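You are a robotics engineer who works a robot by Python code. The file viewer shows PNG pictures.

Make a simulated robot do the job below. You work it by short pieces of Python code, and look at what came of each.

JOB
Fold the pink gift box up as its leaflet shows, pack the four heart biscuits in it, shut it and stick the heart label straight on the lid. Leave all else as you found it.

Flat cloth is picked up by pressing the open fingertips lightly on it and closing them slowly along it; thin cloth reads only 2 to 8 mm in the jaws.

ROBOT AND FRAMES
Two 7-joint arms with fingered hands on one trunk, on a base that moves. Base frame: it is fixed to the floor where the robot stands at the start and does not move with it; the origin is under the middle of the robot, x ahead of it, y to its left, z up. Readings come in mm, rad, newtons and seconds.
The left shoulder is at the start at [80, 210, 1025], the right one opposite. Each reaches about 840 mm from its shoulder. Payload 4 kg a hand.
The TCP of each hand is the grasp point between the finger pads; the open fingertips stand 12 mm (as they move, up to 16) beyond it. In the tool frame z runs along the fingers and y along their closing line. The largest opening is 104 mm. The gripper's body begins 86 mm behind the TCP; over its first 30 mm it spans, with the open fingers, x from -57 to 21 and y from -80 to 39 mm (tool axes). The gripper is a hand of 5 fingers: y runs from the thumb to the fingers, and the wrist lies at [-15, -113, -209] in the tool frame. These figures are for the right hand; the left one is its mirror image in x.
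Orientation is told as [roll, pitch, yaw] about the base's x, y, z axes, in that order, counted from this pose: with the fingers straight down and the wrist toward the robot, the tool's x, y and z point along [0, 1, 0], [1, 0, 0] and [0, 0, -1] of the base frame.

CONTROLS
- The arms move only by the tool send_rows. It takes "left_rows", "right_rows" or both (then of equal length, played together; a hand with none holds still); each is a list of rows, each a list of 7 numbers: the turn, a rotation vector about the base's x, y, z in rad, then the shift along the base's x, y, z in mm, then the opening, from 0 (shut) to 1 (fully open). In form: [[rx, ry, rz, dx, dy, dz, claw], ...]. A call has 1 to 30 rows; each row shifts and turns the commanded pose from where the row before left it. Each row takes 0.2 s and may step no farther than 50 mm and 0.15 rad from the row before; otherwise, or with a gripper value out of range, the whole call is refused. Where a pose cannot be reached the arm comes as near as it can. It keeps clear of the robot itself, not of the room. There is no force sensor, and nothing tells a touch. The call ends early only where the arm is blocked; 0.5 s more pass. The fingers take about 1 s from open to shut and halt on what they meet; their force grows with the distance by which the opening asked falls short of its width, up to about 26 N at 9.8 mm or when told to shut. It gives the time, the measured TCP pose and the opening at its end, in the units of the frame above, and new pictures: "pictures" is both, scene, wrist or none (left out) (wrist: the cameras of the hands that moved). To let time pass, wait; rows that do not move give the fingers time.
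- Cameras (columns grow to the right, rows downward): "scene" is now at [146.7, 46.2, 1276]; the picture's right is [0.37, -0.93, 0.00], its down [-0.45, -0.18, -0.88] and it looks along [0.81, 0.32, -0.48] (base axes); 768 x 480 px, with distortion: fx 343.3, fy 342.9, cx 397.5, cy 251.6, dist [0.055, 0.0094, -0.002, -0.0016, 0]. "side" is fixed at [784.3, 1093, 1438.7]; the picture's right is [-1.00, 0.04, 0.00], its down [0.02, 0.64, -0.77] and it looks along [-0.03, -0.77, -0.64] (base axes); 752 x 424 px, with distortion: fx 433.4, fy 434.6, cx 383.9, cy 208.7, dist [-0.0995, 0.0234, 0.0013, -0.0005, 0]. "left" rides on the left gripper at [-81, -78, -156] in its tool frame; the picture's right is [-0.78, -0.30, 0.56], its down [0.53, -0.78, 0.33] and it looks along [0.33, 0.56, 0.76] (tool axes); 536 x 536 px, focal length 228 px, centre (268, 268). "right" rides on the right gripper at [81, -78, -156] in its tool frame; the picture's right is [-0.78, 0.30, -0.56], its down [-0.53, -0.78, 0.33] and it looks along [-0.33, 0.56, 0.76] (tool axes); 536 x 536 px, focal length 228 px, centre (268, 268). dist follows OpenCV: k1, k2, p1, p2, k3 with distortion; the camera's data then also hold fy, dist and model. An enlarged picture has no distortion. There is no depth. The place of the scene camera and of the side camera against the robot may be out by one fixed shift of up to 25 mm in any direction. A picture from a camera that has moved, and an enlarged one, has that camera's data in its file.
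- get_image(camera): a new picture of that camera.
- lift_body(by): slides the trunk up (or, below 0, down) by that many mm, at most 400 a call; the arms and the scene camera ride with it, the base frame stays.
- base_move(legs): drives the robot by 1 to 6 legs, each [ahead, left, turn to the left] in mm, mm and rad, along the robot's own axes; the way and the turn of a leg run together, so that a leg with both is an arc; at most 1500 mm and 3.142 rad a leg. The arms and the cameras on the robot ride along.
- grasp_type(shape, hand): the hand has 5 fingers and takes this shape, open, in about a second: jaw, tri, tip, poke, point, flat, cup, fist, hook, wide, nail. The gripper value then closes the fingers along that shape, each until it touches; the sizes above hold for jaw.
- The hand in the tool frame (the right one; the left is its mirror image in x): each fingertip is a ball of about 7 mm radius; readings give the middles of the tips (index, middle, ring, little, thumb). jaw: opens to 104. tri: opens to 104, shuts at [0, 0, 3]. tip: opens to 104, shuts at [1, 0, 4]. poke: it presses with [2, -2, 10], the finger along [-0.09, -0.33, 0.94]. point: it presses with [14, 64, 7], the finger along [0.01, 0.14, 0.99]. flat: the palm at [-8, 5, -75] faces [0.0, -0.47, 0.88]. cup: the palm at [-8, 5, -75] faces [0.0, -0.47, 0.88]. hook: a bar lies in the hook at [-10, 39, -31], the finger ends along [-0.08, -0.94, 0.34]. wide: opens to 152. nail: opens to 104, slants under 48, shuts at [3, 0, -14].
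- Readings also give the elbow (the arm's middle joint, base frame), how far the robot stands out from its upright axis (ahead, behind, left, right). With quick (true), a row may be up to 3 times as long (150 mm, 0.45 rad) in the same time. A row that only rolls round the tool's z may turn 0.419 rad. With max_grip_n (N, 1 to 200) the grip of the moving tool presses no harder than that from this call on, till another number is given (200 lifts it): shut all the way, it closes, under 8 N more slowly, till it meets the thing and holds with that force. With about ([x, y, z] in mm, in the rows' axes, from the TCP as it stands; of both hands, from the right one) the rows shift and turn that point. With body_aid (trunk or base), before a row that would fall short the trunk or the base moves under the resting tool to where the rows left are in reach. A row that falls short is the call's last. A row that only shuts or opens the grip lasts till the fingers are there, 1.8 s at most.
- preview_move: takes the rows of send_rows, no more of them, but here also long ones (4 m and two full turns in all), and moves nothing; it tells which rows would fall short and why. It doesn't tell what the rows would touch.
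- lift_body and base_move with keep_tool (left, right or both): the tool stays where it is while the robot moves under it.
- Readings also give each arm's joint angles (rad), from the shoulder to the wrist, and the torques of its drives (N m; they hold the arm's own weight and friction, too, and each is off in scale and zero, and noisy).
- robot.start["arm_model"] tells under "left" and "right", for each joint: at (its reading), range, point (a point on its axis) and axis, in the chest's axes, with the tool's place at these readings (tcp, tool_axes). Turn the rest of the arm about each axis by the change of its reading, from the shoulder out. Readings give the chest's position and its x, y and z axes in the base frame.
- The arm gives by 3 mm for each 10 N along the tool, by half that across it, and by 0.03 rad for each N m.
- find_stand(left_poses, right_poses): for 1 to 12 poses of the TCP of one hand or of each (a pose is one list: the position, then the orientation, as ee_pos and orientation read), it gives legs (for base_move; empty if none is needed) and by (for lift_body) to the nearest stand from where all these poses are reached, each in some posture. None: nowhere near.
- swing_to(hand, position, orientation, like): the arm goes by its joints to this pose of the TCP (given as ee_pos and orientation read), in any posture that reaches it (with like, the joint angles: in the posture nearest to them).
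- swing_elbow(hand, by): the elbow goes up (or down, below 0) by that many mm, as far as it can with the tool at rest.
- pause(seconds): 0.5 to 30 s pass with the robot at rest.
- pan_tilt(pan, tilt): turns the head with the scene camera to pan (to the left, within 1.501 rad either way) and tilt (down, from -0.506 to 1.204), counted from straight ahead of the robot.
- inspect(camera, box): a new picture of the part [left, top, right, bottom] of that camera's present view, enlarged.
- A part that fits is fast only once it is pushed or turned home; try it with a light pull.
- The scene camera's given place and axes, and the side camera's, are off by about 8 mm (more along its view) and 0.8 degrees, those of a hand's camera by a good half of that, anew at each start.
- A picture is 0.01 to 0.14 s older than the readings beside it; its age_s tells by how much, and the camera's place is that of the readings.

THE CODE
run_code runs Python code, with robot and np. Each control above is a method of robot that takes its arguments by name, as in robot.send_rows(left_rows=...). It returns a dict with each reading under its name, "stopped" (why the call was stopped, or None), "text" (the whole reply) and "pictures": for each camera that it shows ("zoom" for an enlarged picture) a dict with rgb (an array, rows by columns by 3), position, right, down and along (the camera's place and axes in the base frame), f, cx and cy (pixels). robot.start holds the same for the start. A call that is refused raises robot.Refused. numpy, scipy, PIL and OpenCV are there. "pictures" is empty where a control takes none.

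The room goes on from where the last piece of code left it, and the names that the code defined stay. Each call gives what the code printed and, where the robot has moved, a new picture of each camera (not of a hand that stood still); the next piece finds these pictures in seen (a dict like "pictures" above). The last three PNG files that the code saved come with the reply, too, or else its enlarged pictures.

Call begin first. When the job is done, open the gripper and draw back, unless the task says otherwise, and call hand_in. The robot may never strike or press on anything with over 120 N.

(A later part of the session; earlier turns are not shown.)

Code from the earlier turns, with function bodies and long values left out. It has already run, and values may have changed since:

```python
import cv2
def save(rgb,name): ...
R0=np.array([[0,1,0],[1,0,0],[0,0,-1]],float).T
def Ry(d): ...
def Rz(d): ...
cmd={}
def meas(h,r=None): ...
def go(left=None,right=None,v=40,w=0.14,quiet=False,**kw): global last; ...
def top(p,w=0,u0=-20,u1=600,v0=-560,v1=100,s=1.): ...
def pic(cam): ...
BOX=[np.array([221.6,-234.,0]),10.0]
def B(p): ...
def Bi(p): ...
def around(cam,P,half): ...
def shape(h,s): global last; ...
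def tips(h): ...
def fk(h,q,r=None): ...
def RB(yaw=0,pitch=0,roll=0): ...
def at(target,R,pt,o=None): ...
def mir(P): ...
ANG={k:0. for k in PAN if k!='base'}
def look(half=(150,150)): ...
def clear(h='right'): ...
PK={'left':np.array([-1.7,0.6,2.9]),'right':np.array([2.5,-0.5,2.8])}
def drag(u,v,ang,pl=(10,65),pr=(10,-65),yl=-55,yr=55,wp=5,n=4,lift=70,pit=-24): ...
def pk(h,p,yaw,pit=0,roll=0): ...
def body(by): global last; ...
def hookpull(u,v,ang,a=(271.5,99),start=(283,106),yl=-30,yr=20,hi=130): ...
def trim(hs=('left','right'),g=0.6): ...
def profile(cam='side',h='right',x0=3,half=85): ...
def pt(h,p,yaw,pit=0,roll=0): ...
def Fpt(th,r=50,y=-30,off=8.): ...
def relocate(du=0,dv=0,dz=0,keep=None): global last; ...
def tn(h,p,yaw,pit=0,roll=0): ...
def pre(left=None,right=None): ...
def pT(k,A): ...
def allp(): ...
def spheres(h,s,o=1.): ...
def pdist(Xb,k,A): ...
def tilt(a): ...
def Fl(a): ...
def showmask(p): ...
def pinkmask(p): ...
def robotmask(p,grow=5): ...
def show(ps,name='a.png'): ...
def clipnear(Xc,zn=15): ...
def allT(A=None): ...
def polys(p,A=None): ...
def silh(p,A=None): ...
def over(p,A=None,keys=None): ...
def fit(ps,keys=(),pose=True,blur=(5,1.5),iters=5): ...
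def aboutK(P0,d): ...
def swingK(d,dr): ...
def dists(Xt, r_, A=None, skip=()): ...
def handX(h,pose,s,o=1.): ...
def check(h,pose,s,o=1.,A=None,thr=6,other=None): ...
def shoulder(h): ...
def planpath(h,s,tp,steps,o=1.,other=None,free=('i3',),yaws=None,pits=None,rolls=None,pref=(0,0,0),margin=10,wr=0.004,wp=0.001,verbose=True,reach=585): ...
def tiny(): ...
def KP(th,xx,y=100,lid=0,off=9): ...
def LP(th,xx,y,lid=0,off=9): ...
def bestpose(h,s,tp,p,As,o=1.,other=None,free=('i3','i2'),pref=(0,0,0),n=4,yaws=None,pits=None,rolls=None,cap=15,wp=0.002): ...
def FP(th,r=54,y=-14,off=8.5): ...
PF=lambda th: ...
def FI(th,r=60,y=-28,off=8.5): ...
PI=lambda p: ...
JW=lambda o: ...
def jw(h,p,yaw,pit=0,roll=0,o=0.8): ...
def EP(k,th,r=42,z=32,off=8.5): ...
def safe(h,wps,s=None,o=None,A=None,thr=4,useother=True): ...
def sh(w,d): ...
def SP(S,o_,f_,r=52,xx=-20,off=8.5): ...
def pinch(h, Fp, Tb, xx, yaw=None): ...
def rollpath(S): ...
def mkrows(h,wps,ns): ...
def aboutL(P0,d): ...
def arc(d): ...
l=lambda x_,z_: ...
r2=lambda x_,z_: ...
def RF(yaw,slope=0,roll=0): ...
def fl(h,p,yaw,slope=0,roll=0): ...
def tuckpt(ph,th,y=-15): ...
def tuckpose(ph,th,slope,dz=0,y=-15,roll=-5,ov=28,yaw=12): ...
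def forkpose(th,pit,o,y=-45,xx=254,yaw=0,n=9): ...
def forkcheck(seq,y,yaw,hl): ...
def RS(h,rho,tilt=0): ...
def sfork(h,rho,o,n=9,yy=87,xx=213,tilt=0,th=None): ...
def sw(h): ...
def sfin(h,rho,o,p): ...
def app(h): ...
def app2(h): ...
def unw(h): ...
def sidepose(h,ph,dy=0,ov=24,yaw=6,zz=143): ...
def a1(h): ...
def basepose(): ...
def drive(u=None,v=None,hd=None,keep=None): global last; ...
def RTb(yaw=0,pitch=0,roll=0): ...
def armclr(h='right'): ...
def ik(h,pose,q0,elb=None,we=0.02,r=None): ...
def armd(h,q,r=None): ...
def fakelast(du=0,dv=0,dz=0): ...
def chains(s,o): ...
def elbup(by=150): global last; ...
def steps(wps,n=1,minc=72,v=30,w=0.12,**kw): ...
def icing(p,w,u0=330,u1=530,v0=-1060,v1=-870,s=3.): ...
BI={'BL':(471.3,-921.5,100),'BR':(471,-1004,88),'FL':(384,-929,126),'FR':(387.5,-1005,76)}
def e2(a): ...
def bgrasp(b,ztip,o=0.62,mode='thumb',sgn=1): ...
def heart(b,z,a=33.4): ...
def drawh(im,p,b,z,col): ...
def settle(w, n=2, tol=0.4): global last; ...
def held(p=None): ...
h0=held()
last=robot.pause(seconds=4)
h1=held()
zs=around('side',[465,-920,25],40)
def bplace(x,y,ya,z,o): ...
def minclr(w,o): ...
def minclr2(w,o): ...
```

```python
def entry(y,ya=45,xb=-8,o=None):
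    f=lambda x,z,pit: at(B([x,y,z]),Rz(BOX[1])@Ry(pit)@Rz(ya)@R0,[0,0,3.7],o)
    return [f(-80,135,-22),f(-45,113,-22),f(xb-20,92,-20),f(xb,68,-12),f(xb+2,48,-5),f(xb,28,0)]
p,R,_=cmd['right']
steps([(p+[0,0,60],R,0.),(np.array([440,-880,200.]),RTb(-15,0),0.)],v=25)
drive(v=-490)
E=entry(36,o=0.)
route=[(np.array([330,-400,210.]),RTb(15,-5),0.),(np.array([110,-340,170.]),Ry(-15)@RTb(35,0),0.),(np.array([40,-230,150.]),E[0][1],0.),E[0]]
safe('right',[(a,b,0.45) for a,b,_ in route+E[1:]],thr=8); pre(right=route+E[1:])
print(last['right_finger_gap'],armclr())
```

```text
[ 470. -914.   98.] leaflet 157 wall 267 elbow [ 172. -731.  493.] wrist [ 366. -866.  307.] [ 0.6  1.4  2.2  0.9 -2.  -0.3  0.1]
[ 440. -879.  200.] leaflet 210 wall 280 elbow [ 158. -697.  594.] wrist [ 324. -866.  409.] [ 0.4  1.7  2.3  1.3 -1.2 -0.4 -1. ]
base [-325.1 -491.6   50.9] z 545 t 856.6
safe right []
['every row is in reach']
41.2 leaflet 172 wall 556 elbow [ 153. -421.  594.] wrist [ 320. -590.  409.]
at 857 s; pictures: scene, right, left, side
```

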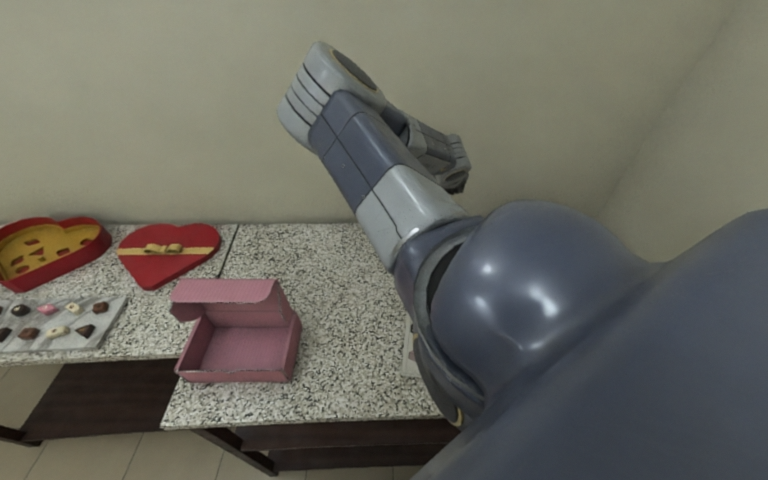

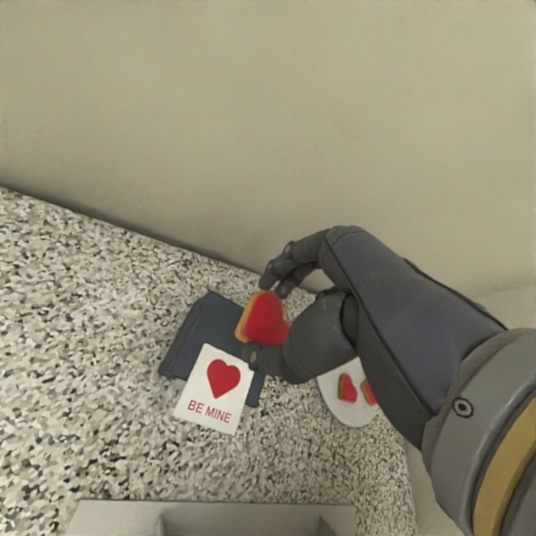

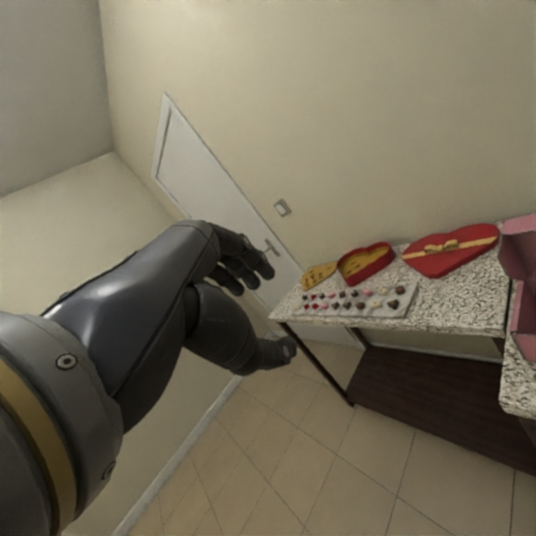

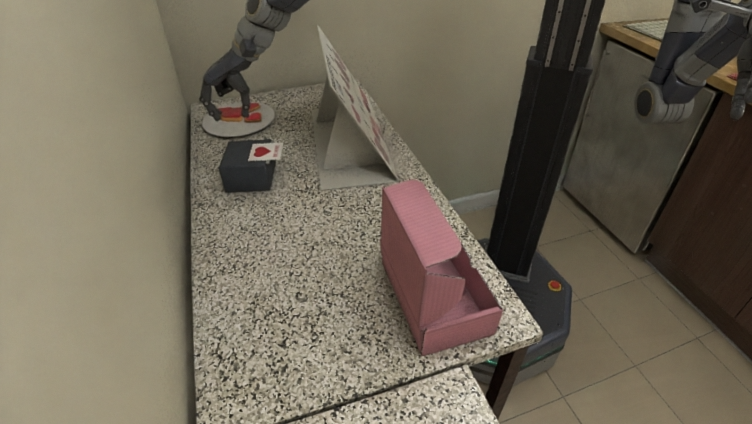

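```python
def armbox():
    P,R,_=fk('right',last['right_joint angles']); S=np.vstack([np.linspace(P[i],P[i+1],10) for i in range(1,5)]); D=dists(S,np.full(len(S),50.)); k=min(D,key=lambda k:D[k].min()); return k,round(float(D[k].min()))
for w_ in route:
    steps([w_],v=35); print(armbox(),last['right_finger_gap'])
h1=held(); save(np.hstack([h0['rgb'],h1['rgb']]),'b.png')
ps=look((170,170)); fit(ps,('lid',)); show(ps)
```

```text
[ 329. -399.  210.] leaflet 121 wall 594 elbow [  10. -288.  568.] wrist [ 206. -451.  409.] [-0.2  1.6  2.1  1.7 -0.6 -0.7 -1.5]
('LEAFLET', 100) 41.2
[ 107. -343.  170.] leaflet 178 wall 595 elbow [-267. -310.  496.] wrist [ -29. -422.  350.] [-1.2  1.4  2.5  2.1  0.3 -0.7 -1.8]
('LEAFLET', 216) 41.2
[  39. -233.  148.] leaflet 292 wall 594 elbow [-349. -390.  480.] wrist [-105. -325.  316.] [-1.6  1.3  2.3  1.9  0.5 -0.2 -2. ]
('eFR', 194) 41.2
[  52. -110.  136.] leaflet 402 wall 595 elbow [-302. -340.  473.] wrist [ -93. -201.  306.] [-1.3  1.3  2.2  1.4  0.4  0.1 -2. ]
('eFR', 177) 41.0
BOX [ 134.5 -146.4] -1.11 {'lid': -2.5} cost 468
at 864 s; pictures: scene, right, side, b.png, a.png
```

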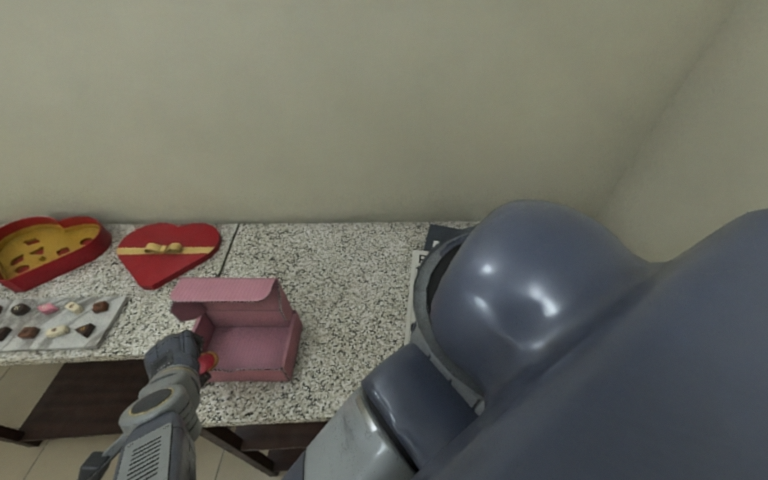

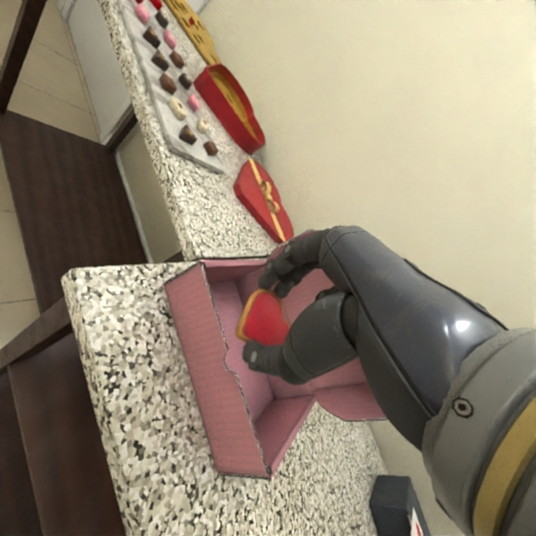

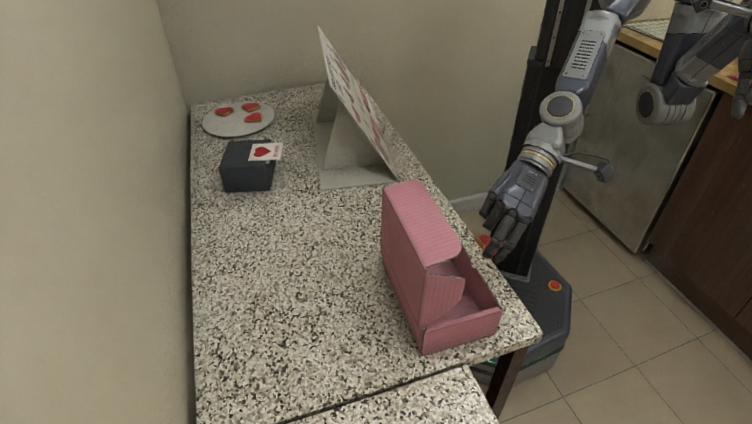

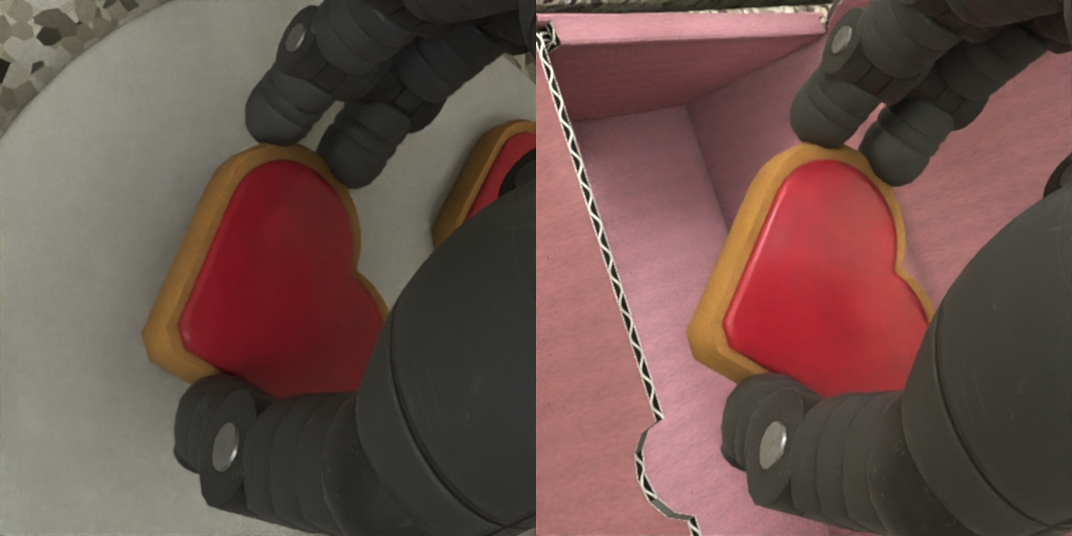

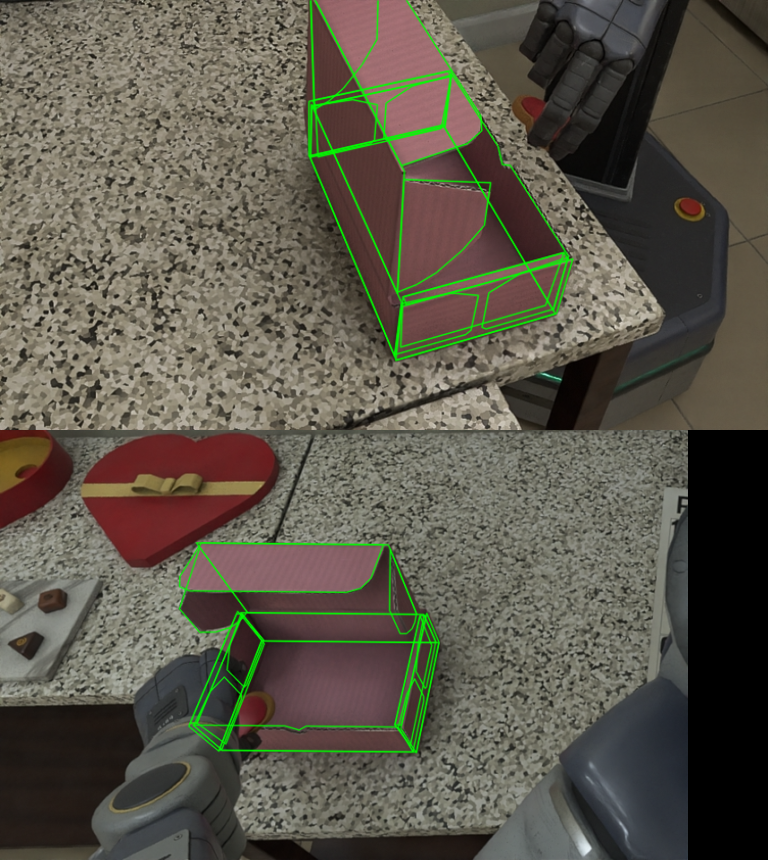

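```python
E=entry(36,o=0.)
go(right=E[1:],v=20,w=0.1); print(armbox(),last['right_finger_gap']); trim(['right'])
go(right=[bplace(-8,36,45,12.3,0.)],v=5); print(np.array([Bi(t) for t in tips('right')[[0,1,4]]]))
h1=held(); save(h1['rgb'],'b.png')
go(right=[bplace(-8,36,45,12.3,0.56)],quiet=True); last=robot.pause(seconds=0.6); print(np.array([Bi(t) for t in tips('right')[[0,1,4]]]))
Eo=entry(36,o=0.52)
go(right=Eo[::-1],v=25,w=0.12)
ps=look((170,150)); fit(ps,('lid',)); save(ps[1]['rgb'],'a.png')
```

```text
right pos [ 126.6 -111.    31. ] err [-0.6 -0.8 -0.7] rot err [ 0.1  0.1 -0. ] gap 41.0 q [-0.62, 1.34, 2.55, 1.06, -0.23, -0.17, -1.9] elb [-101.2 -269.   490.4]
('tuck', 43) 41.0
right pos [ 127.8 -109.9   16.4] err [0.7 0.3 0.4] rot err [ 0.  0. -0.] gap 41.6 q [-0.61, 1.28, 2.54, 1.0, -0.21, -0.15, -1.89] elb [ -97.4 -270.5  476.5]
[[  5.2  60.4  12.4]
 [ 17.1  50.1  12.6]
 [-29.9  13.2  13.1]]
[[ 12.9  67.4  12.1]
 [ 24.9  56.3  13. ]
 [-34.2   9.1  13.7]]
right pos [  54.6 -109.9  138.4] err [ 0.8 -1.1 -0. ] rot err [-0.   0.3  0.1] gap 54.0 q [-1.31, 1.32, 2.19, 1.4, 0.06, 0.09, -1.71] elb [-296.4 -331.6  484.8]
BOX [ 134.1 -147. ] -1.1 {'lid': -2.6} cost 883
at 873 s; pictures: scene, right, side, b.png, a.png
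```

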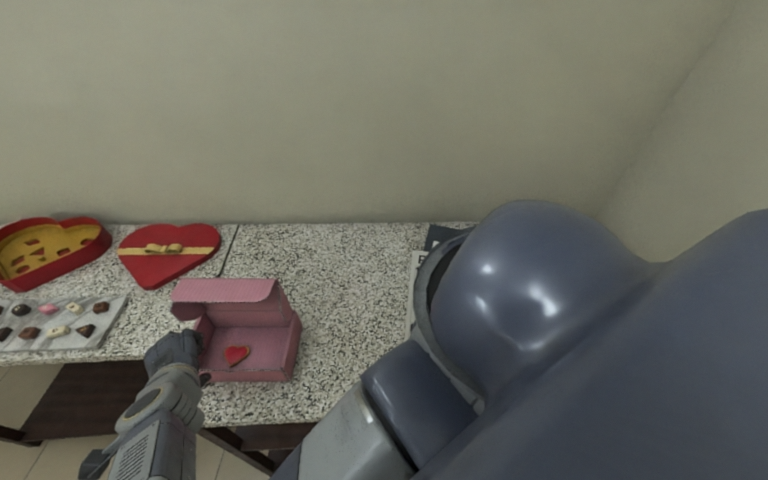

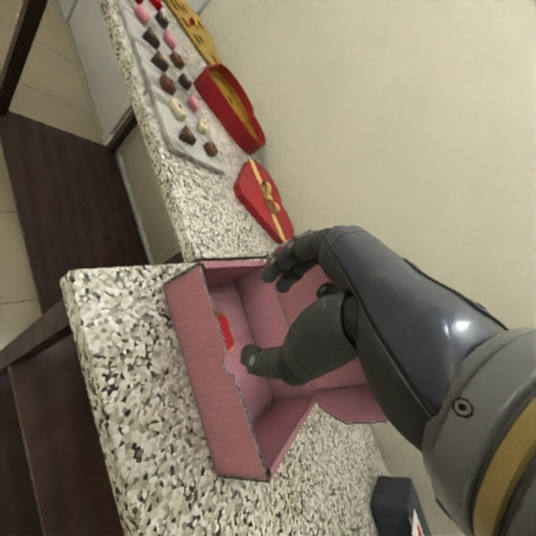

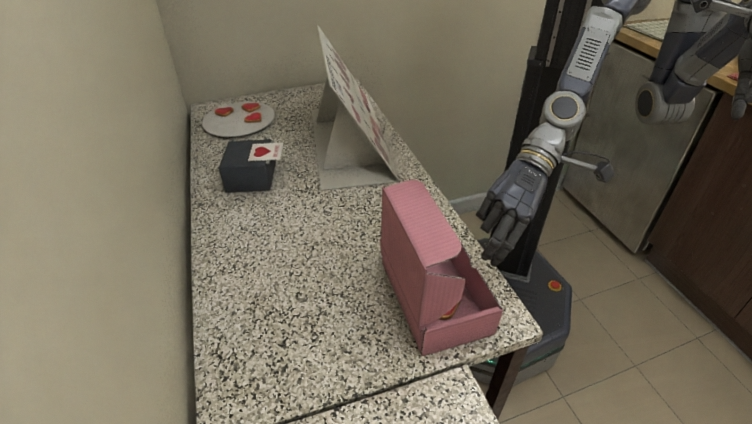

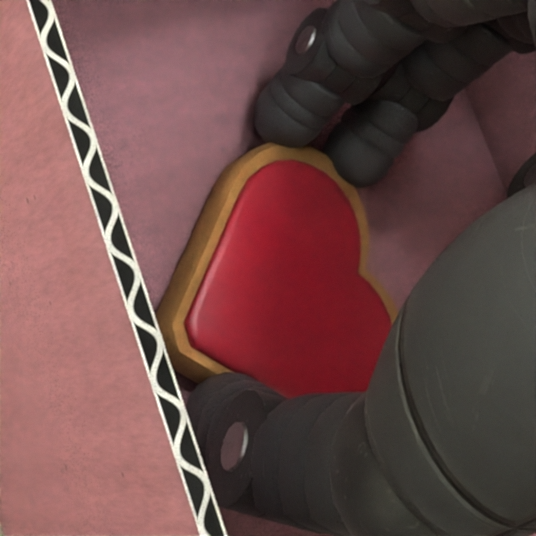

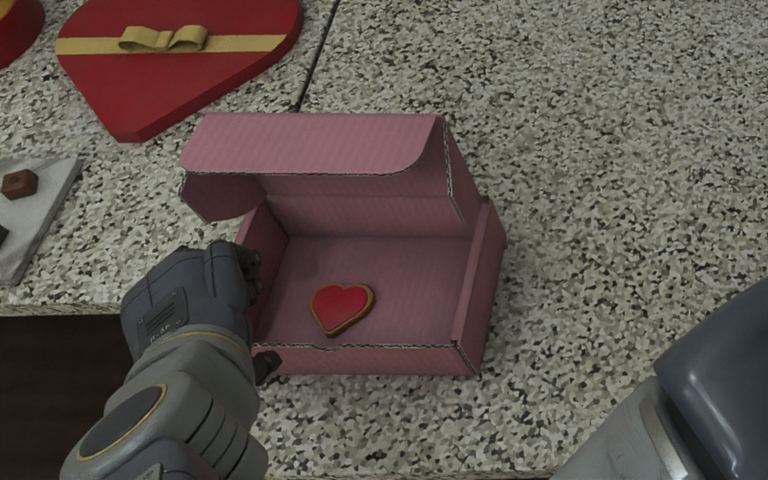

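```python
def toplate(vb=-775):
    for w_ in [route[2],route[1],route[0],(np.array([440,-605,200.]),RTb(-15,0),0.6)]: steps([(w_[0],w_[1],0.62)],v=40)
    drive(-317,vb); elbup(120)
toplate(-790)
w_=bgrasp(BI['BR'],110); steps([(w_[0]+[-25,25,10],w_[1],0.62)],n=2); elbup(60)
za=around('right',[440,-990,16],80); save(za['rgb'],'a.png'); print(icing(za,16.5))
```

```text
[  40. -232.  154.] leaflet 295 wall 593 elbow [-352. -398.  476.] wrist [-104. -323.  323.] [-1.6  1.3  2.3  1.8  0.2 -0.2 -1.6]
[ 112. -338.  170.] leaflet 181 wall 595 elbow [-290. -335.  461.] wrist [ -24. -418.  348.] [-1.3  1.2  2.4  2.1  0.2 -0.7 -1.6]
[ 331. -401.  212.] leaflet 121 wall 594 elbow [ -16. -278.  513.] wrist [ 207. -451.  410.] [-0.3  1.4  2.   1.7 -0.6 -0.8 -1.3]
[ 441. -605.  200.] leaflet 176 wall 553 elbow [ 133. -387.  517.] wrist [ 324. -592.  409.] [ 0.3  1.5  1.9  1.3 -1.1 -0.7 -0.8]
base [-315.  -790.4   50.5] z 546 t 883.5
elb None leaflet 217 wall 256 elbow [ 168. -755.  623.] wrist [ 330. -889.  408.] [ 0.6  1.8  2.5  1.3 -1.3 -0.3 -1.1]
[ 448. -939.  164.] leaflet 197 wall 237 elbow [ 170. -734.  557.] wrist [ 342. -898.  371.] [ 0.5  1.6  2.3  1.2 -1.6 -0.3 -0.4]
[ 450. -978.  123.] leaflet 161 wall 219 elbow [ 161. -733.  475.] wrist [ 361. -907.  332.] [ 0.5  1.3  2.   1.  -1.8 -0.5  0.4]
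elb None leaflet 183 wall 219 elbow [ 182. -765.  529.] wrist [ 360. -907.  333.] [ 0.6  1.5  2.4  1.  -2.5 -0.3  0.7]
[(391.6, -931.4, 229.0, 901.0), (472.2, -1003.5, 88.0, 1541.0)]
at 888 s; pictures: scene, right, left, side, a.png
```

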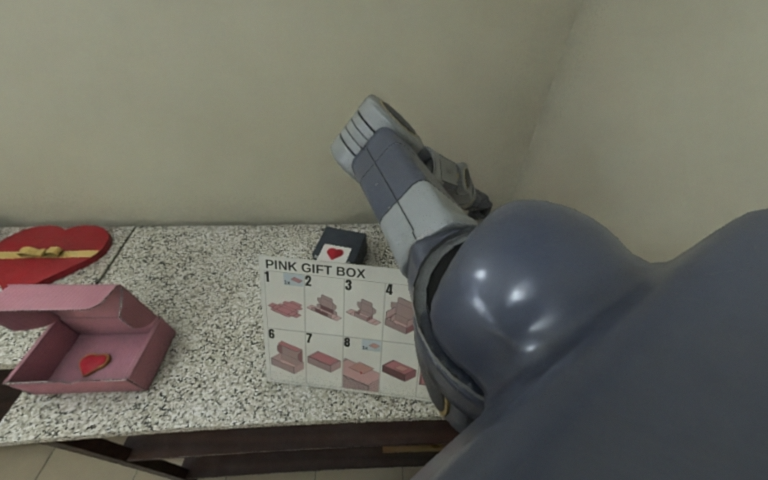

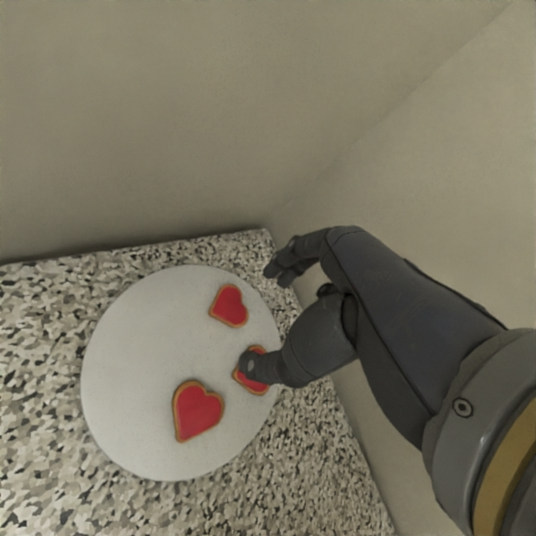

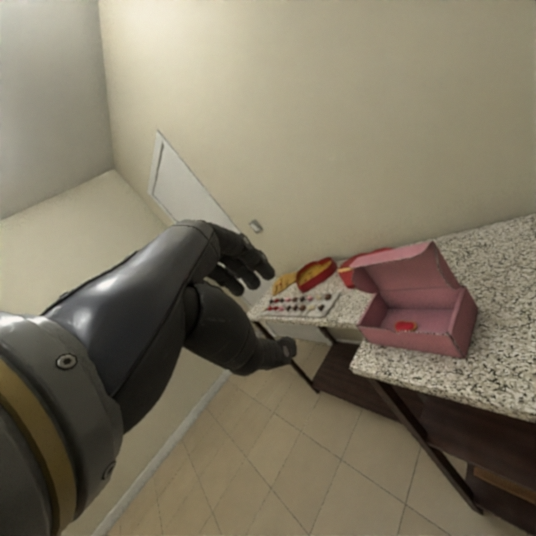

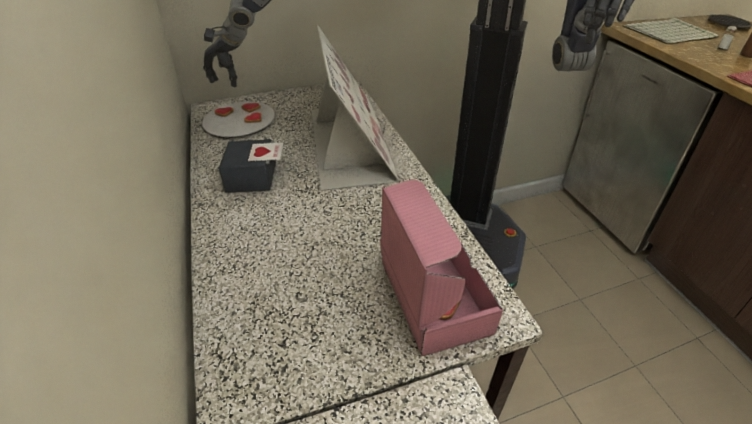

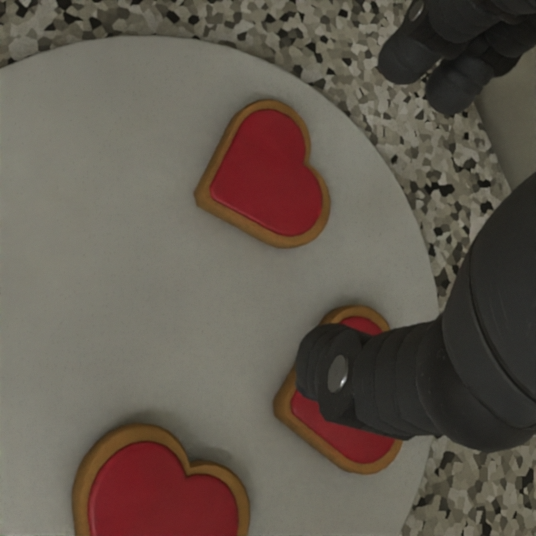

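```python
def pick(b,zt=17.3,**kw):
    global last
    g=lambda z,o=0.62: bgrasp(b,z,o,**kw)
    steps([g(75),g(45),g(28)],v=20); trim(['right'])
    settle(g(20)); go(right=[g(zt)],v=2,quiet=True)
    e=tips('right')[[0,1,4],2].min()-(zt-0.3)
    if e>0.6: go(right=[g(zt-min(e,1.5))],v=2,quiet=True)
    print(tips('right')[[0,1,4]],armclr())
    last=robot.send_rows(right_rows=[[0,0,0,0,0,0,0.0]],max_grip_n=8); cmd['right'][2]=0.; last=robot.pause(seconds=0.8)
    print(last['right_finger_gap'],last['right_fingertips'])
    go(right=[(cmd['right'][0]+[0,0,16],cmd['right'][1],0.)],v=4,quiet=True); last=robot.pause(seconds=1.5); print(last['right_finger_gap'],last['right_fingertips'])
    P,R=meas('right'); zs=around('side',P+[0,0,-8],40); save(zs['rgb'],'b.png'); h1=held(); save(np.hstack([h0['rgb'],h1['rgb']]),'a.png')
pick((471.8,-1003.7,88))
```

```text
[  476. -1002.    77.] leaflet 150 wall 195 elbow [ 179. -797.  457.] wrist [ 387. -931.  287.] [ 0.7  1.2  2.1  0.6 -2.3 -0.4  0.7]
[  475. -1002.    49.] leaflet 126 wall 195 elbow [ 170. -810.  428.] wrist [ 387. -931.  258.] [ 0.8  1.1  2.   0.5 -2.3 -0.4  0.8]
[  478. -1003.    30.] leaflet 110 wall 194 elbow [ 164. -824.  411.] wrist [ 388. -932.  241.] [ 0.8  1.1  1.9  0.4 -2.3 -0.5  0.9]
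at [-0.4 -0.6 -0.4]
[[  512.2 -1025.5    16.3]
 [  499.4 -1035.9    16.5]
 [  451.9  -972.8    17. ]] leaflet 101 wall 196 elbow [ 159. -835.  399.] wrist [ 389. -930.  229.]
44.9 [[9.3, 27.6, 3.8], [-8.7, 29.7, 3.9], [-25.3, -7.0, -60.4], [-36.2, -6.7, -67.3], [0.4, -31.4, 2.7]]
44.5 [[9.3, 27.6, 3.8], [-8.7, 29.7, 3.9], [-24.5, -4.8, -64.9], [-37.1, -5.0, -70.0], [1.3, -31.3, 3.2]]
at 899 s; pictures: scene, right, side, b.png, a.png
```

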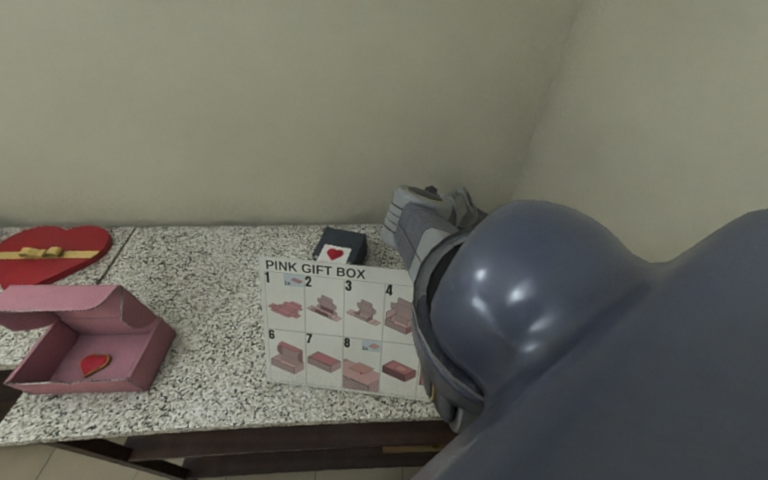

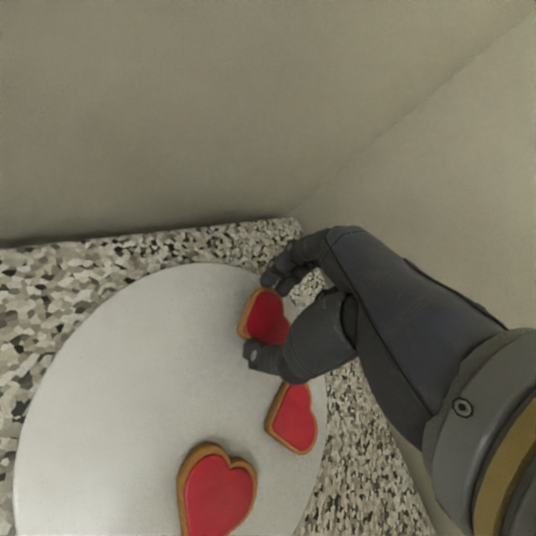

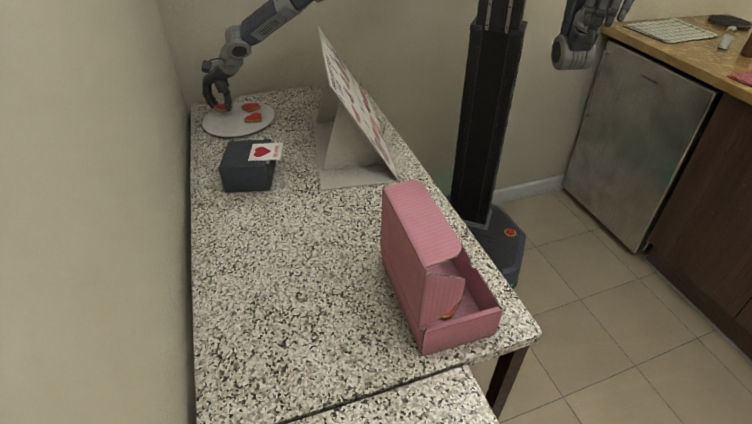

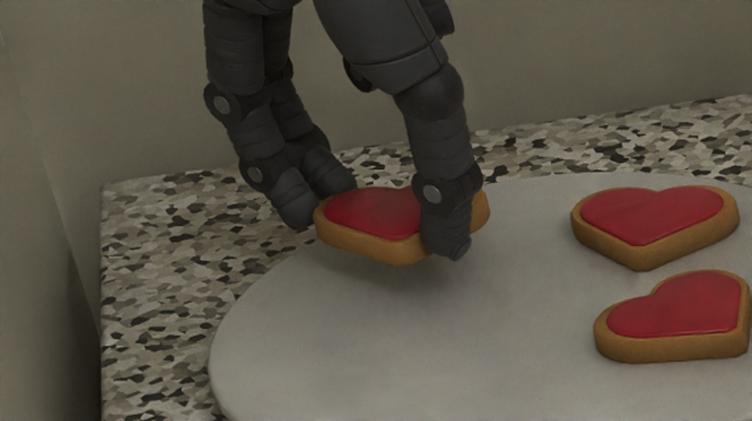

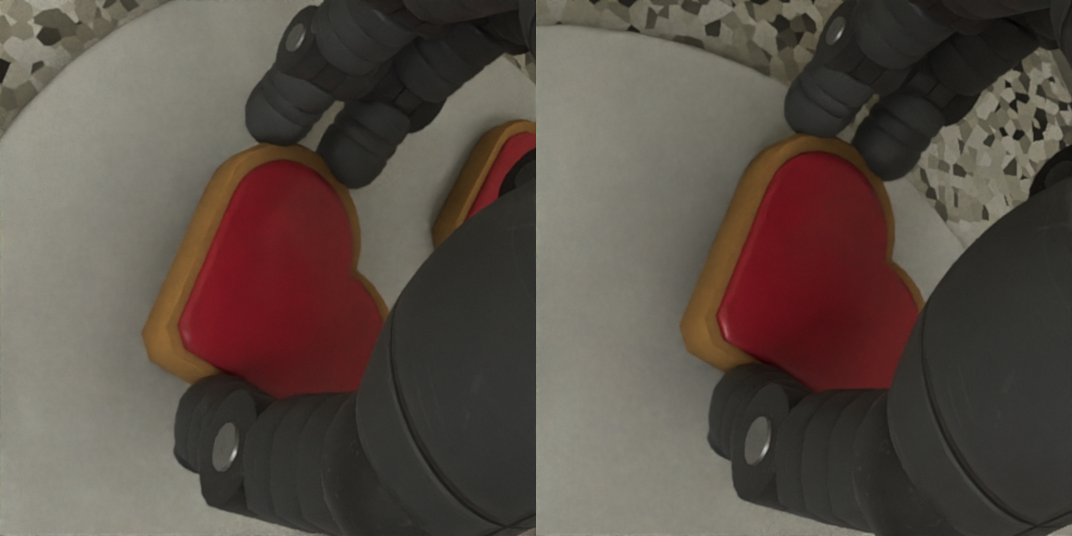

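```python
def tobox(E0):
    p,R,_=cmd['right']
    steps([(p+[0,0,70],R,0.),(np.array([440,-900,200.]),RTb(-15,0),0.)],v=25); elbup(60)
    drive(-322,-490)
    for w_ in route[:3]: steps([w_],v=35)
    go(right=[E0],v=35); print(armbox(),last['right_finger_gap'])
def putdown(y,ya,xb,zt):
    global last
    E=entry(y,ya,xb,0.)
    safe('right',[(a,b,0.45) for a,b,_ in E[1:]],thr=6)
    go(right=E[1:],v=20,w=0.1); print(armbox(),last['right_finger_gap']); trim(['right'])
    go(right=[bplace(xb,y,ya,zt,0.)],v=5); print(np.array([Bi(t) for t in tips('right')[[0,1,4]]]))
    h1=held(); save(h1['rgb'],'b.png')
    go(right=[bplace(xb,y,ya,zt,0.54)],quiet=True); last=robot.pause(seconds=0.6); print(np.array([Bi(t) for t in tips('right')[[0,1,4]]]))
    go(right=entry(y,ya,xb,0.54)[::-1],v=25,w=0.12)
    ps=look((170,130)); fit(ps,('lid',)); save(ps[1]['rgb'],'a.png')
E=entry(-40,42,-8,0.); print(safe('right',[],thr=6), [minclr2(w_,0.5) for w_ in E], minclr2(bplace(-8,-40,42,12,0.54),0.54))
tobox(E[0]); putdown(-40,42,-8,11.2)
```

```text
safe right []
True ['54 m1-tuck', '26 t3-F', '11 t3-F', '15 t2-F', '15 palm-fR', '10 palm-fR'] 10 palm-fR
[  475. -1004.   105.] leaflet 173 wall 192 elbow [ 183. -789.  484.] wrist [ 386. -934.  316.] [ 0.7  1.3  2.2  0.7 -2.3 -0.4  0.6]
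[ 440. -901.  200.] leaflet 213 wall 256 elbow [ 168. -754.  626.] wrist [ 325. -889.  408.] [ 0.6  1.8  2.5  1.3 -1.3 -0.3 -1.2]
elb None leaflet 213 wall 258 elbow [ 170. -761.  631.] wrist [ 326. -888.  407.] [ 0.6  1.8  2.5  1.3 -1.3 -0.3 -1.2]
base [-319.8 -486.3   50.4] z 544 t 905.6
[ 330. -401.  210.] leaflet 117 wall 597 elbow [  25. -293.  587.] wrist [ 205. -454.  408.] [-0.2  1.7  2.2  1.7 -0.6 -0.7 -1.6]
[ 108. -338.  171.] leaflet 184 wall 599 elbow [-251. -295.  510.] wrist [ -27. -417.  351.] [-1.1  1.4  2.5  2.1  0.4 -0.7 -1.9]
[  41. -228.  151.] leaflet 298 wall 599 elbow [-350. -392.  475.] wrist [-103. -320.  319.] [-1.6  1.3  2.3  1.9  0.3 -0.2 -1.7]
right pos [  50.8 -182.7  138. ] err [-1.2  2.7 -0.4] rot err [-0.2  0.1 -0. ] gap 42.9 q [-1.5, 1.28, 2.25, 1.66, 0.26, -0.02, -1.72] elb [-331.  -369.6  470.4]
('eFR', 172) 42.9
safe right []
right pos [ 124.6 -185.2   31.3] err [-0.8  1.6 -0.4] rot err [-0.  -0.2 -0. ] gap 42.9 q [-0.78, 1.28, 2.44, 1.35, -0.14, -0.39, -1.75] elb [-145.7 -268.9  473.3]
('fR', 50) 42.9
right pos [ 124.8 -186.1   15.6] err [-0.5  0.7  0.7] rot err [-0.1 -0.2 -0. ] gap 43.0 q [-0.82, 1.18, 2.37, 1.3, -0.18, -0.39, -1.59] elb [-160.4 -278.6  443. ]
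[[  7.  -15.6  12.3]
 [ 18.4 -25.6  11.2]
 [-32.4 -58.9  12.5]]
[[ 11.  -10.3  10.2]
 [ 23.  -22.4  11.6]
 [-36.8 -64.9  11.3]]
right pos [  51.3 -184.8  138.8] err [-0.7  0.6  0.4] rot err [-0.1  0.2 -0.2] gap 56.8 q [-1.5, 1.28, 2.25, 1.67, 0.07, -0.02, -1.53] elb [-330.8 -368.1  471.7]
BOX [ 134.6 -147.3] -1.34 {'lid': -2.3} cost 904
at 922 s; pictures: scene, right, left, side, b.png, a.png
```

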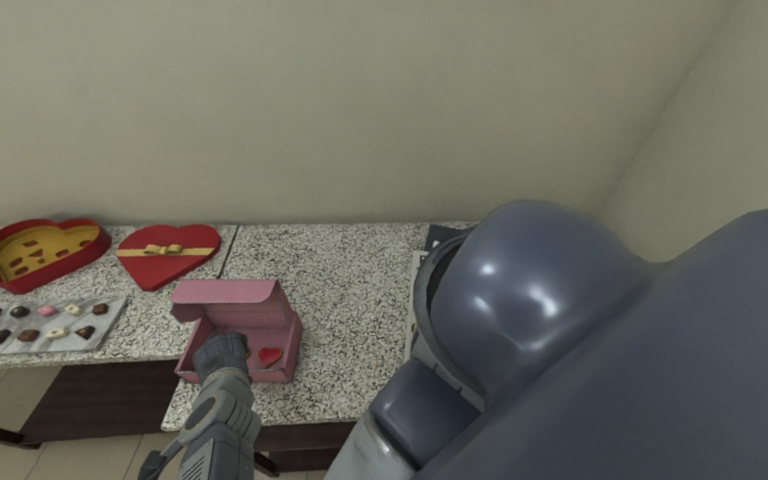

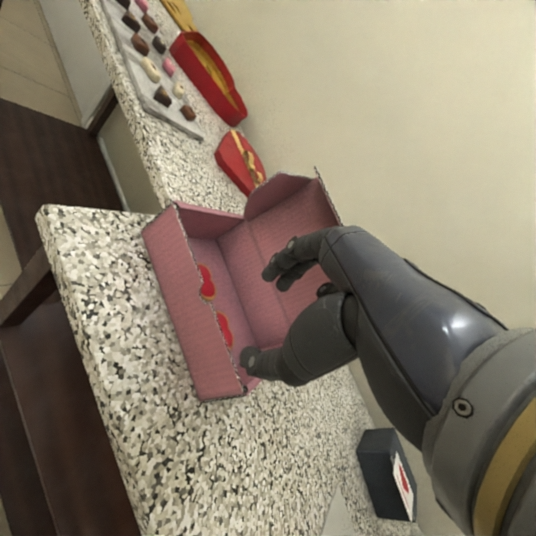

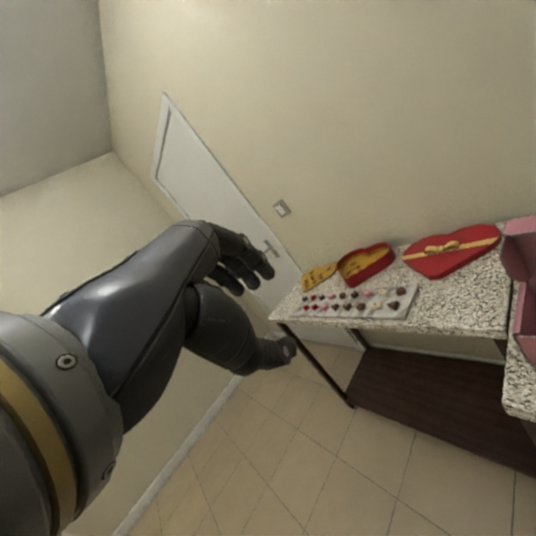

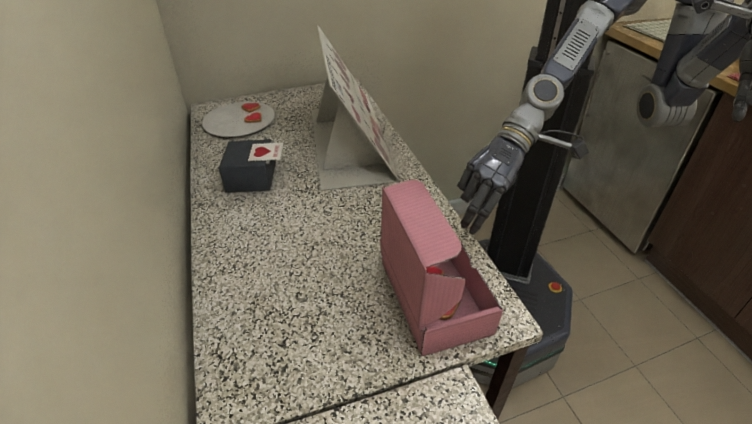

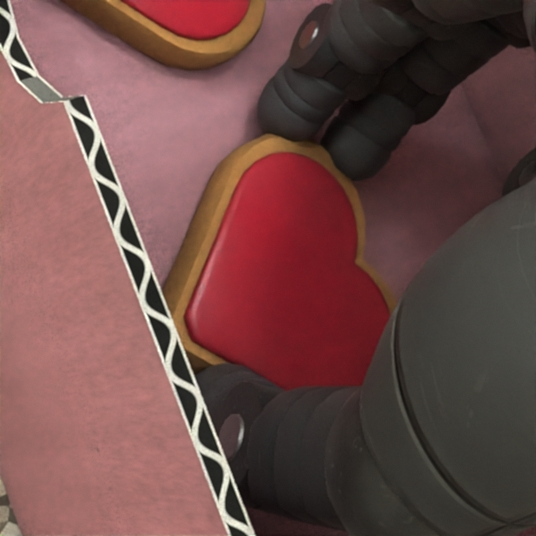

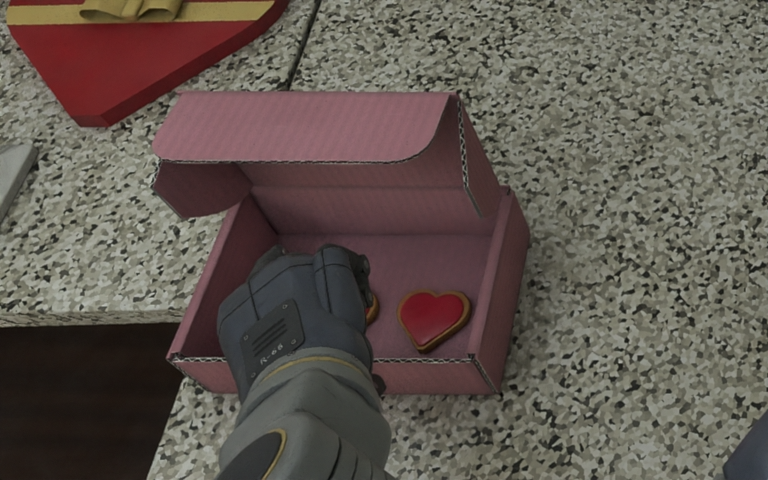

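```python
go(right=[(cmd['right'][0]+[-50,70,10],cmd['right'][1],None)],quiet=True)
shape('right','poke')
def inbox(p=None,show_=True):
    p=p or around('scene',B([0,0,30]),130); c=BOX[0]
    im=top(p,11.3,c[0]-75,c[0]+75,c[1]-115,c[1]+115,3.).astype(float); r_,g_,b_=im[...,0],im[...,1],im[...,2]
    if show_: save(im.astype(np.uint8),'a.png')
    global icing_thr
    out=[]
    m=((r_>2.6*g_)&(r_>55)).astype(np.uint8); m=cv2.morphologyEx(m,cv2.MORPH_OPEN,np.ones((5,5))); n,lab,st,ce=cv2.connectedComponentsWithStats(m)
    for i in range(1,n):
        if st[i,4]/9<400: continue
        yy,xx=np.nonzero(lab==i); P=np.array([Bi([c[0]+75-y/3,c[1]+115-x/3,0])[:2] for y,x in zip(yy[::7],xx[::7])]); cc=P.mean(0); d=P-cc; far=d[np.argsort(-np.linalg.norm(d,axis=1))[:6]].mean(0)
        out.append((round(float(cc[0]),1),round(float(cc[1]),1),round(float(np.degrees(np.arctan2(far[1],far[0]))%360)),round(st[i,4]/9)))
    return out
bs=inbox(); print(bs)
```

```text
[(-5.7, 28.3, 275, 1214), (-6.4, -46.4, 273, 1190)]
at 925 s; pictures: scene, right, side, a.png
```

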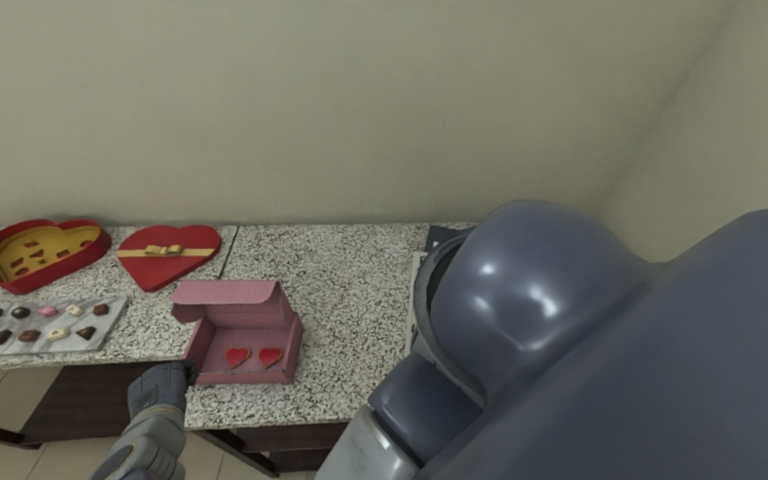

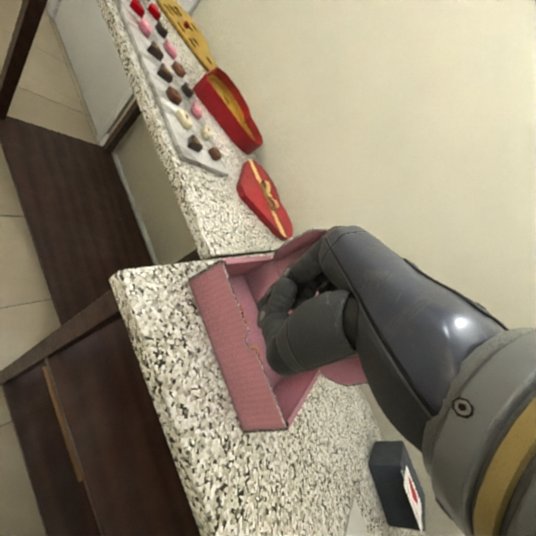

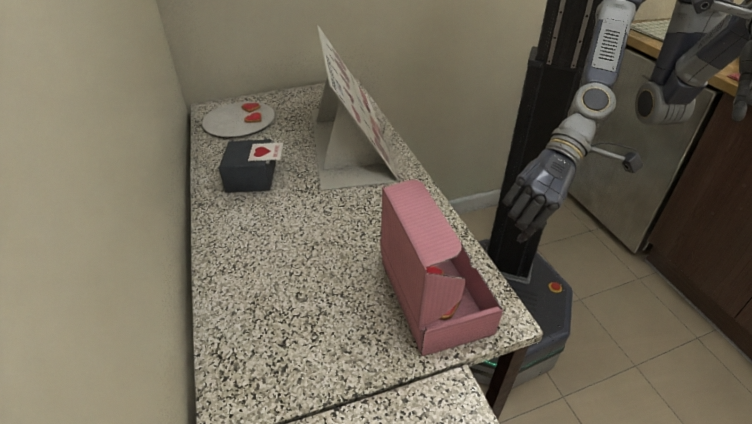

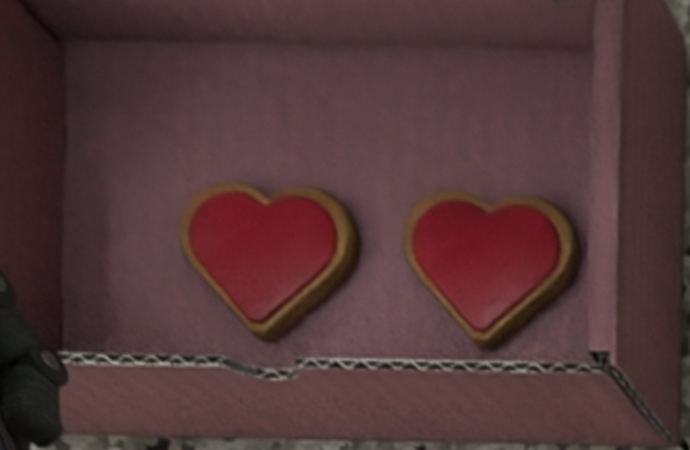

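```python
def pushsteps(c,ang,dist,z=11.2):
    d=e2(ang); p0=np.array([c[0],c[1],z])-d*(28.9/np.cos(np.radians(45-ang)))
    a=p0-d*5; a[1]-=3
    return [a+[-25,0,105],a+[-4,0,80],a+[0,0,45],a+[0,0,18],a,p0,p0+d*dist*0.33,p0+d*dist*0.66,p0+d*dist,p0+d*(dist-5)+[0,0,20],p0+d*(dist-12)+[0,0,55],p0+d*(dist-40)+[0,0,90],p0+[-25,0,115]]
paths=[]
for c in bs:
    S=pushsteps(c,18,48)
    paths.append(planpath('right','poke',PK['right'],[({},s) for s in S],yaws=np.arange(10,96,7.5),pits=np.arange(-40,21,7.5),rolls=np.arange(-30,31,7.5),pref=(50,-10,0),margin=8,free=('i3',),wr=0.01))
    safe('right',paths[-1],thr=3); pre(right=paths[-1])
```

```text
{} [-66.  14. 116.] [70.   5.  -7.5] 
{} [-45.  14.  91.] [70.   5.  -7.5] 
{} [-41.  14.  56.] [77.5 12.5 -7.5] 
{} [-41.  14.  29.] [85.  20.  -7.5] 
{} [-41.  14.  11.] [85.  20.  -7.5] i3-base:1 t1-F:3 t2-F:3 i0-F:4 i3-table:4
{} [-37.  18.  11.] [85.  20.  -7.5] i3-base:1 i3-table:4
{} [-21.  23.  11.] [70.  12.5 -7.5] i3-base:1 i3-table:4
{} [-6. 28. 11.] [62.5  5.  -7.5] i3-base:1 i3-table:4
{} [ 9. 33. 11.] [55.  -2.5 -7.5] i3-base:1 i3-table:4
{} [ 4. 32. 31.] [ 55.  -10.   -7.5] 
{} [-2. 29. 66.] [ 55.  -10.   -7.5] 
{} [-29.  21. 101.] [ 55. -10. -15.] 
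{} [-62.  18. 126.] [ 55. -10. -15.] 
safe right ['4:i3-base:1 t1-F:3', '5:i3-base:1', '6:i3-base:1', '7:i3-base:1', '8:i3-base:1']
['every row is in reach']
{} [-67. -61. 116.] [62.5  5.   0. ] 
{} [-46. -61.  91.] [62.5  5.   0. ] 
{} [-42. -61.  56.] [70.  5.  0.] 
{} [-42. -61.  29.] [77.5 12.5  0. ] cuff-fR:6
{} [-42. -61.  11.] [85.  20.  -7.5] i3-base:1 t1-F:2 t2-F:2 i0-F:4 i3-table:4
{} [-37. -56.  11.] [85.  20.  -7.5] i3-base:1 i3-table:4
{} [-22. -52.  11.] [ 77.5  12.5 -15. ] i3-base:1 i3-table:4
{} [ -7. -47.  11.] [ 70.   5. -15.] i3-base:1 i3-table:4
{} [  8. -42.  11.] [ 62.5  -2.5 -15. ] i3-base:1 i3-table:4
{} [  4. -43.  31.] [ 55. -10. -15.] 
{} [ -3. -45.  66.] [ 55. -10. -15.] 
{} [-30. -54. 101.] [ 47.5 -10.  -15. ] 
{} [-62. -56. 126.] [ 47.5 -10.  -15. ] 
safe right ['4:i3-base:1 t1-F:2', '5:i3-base:1', '6:i3-base:1', '7:i3-base:1', '8:i3-base:1']
['every row is in reach']
at 925 s; pictures: scene, side
```

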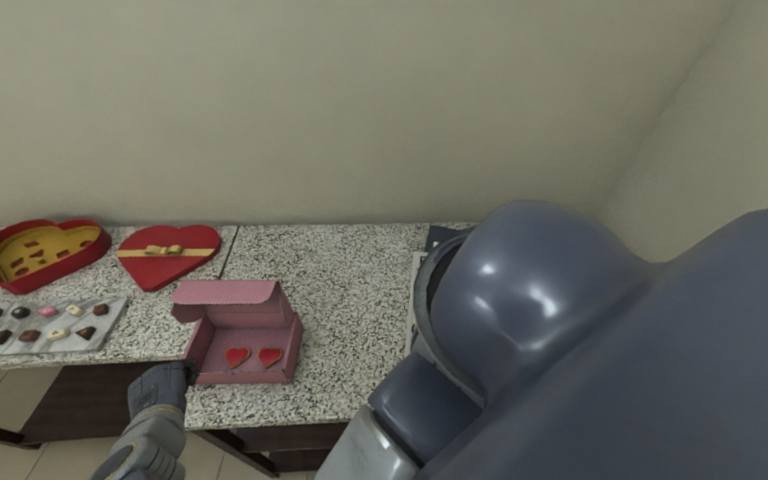

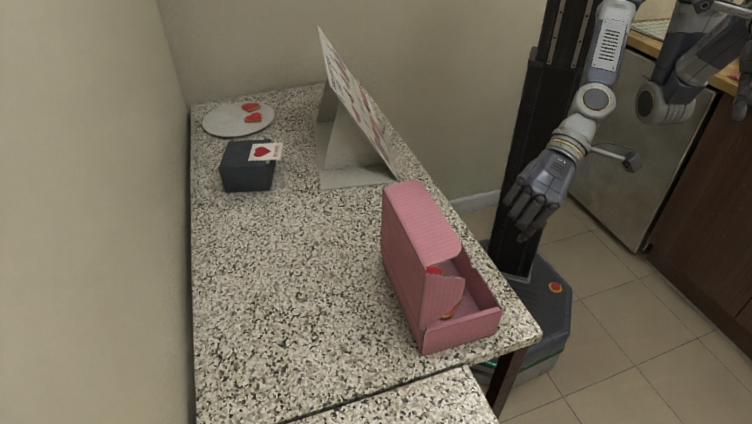

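```python
def dopush(P):
    go(right=P[:4],v=20,w=0.1,quiet=True); print(armbox()); trim(['right']); go(right=P[4:5],v=6,quiet=True); print(Bi(tips('right')[0]))
    go(right=P[5:9],v=5,w=0.05,quiet=True); print(Bi(tips('right')[0])); go(right=P[9:],v=20,w=0.1,quiet=True)
dopush(paths[0])
go(right=[(cmd['right'][0]+[-50,40,20],cmd['right'][1],None)],quiet=True)
fit(look((170,130)),('lid',)); print(inbox())
```

```text
('tuck', 37)
[-41.8  15.   10.5]
[ 9.5 33.9 12.5]
BOX [ 134.1 -147.5] -1.1 {'lid': -2.6} cost 1660
[(34.4, 48.5, 259, 1367), (-6.0, -46.1, 274, 1196)]
at 937 s; pictures: scene, right, side, a.png
```

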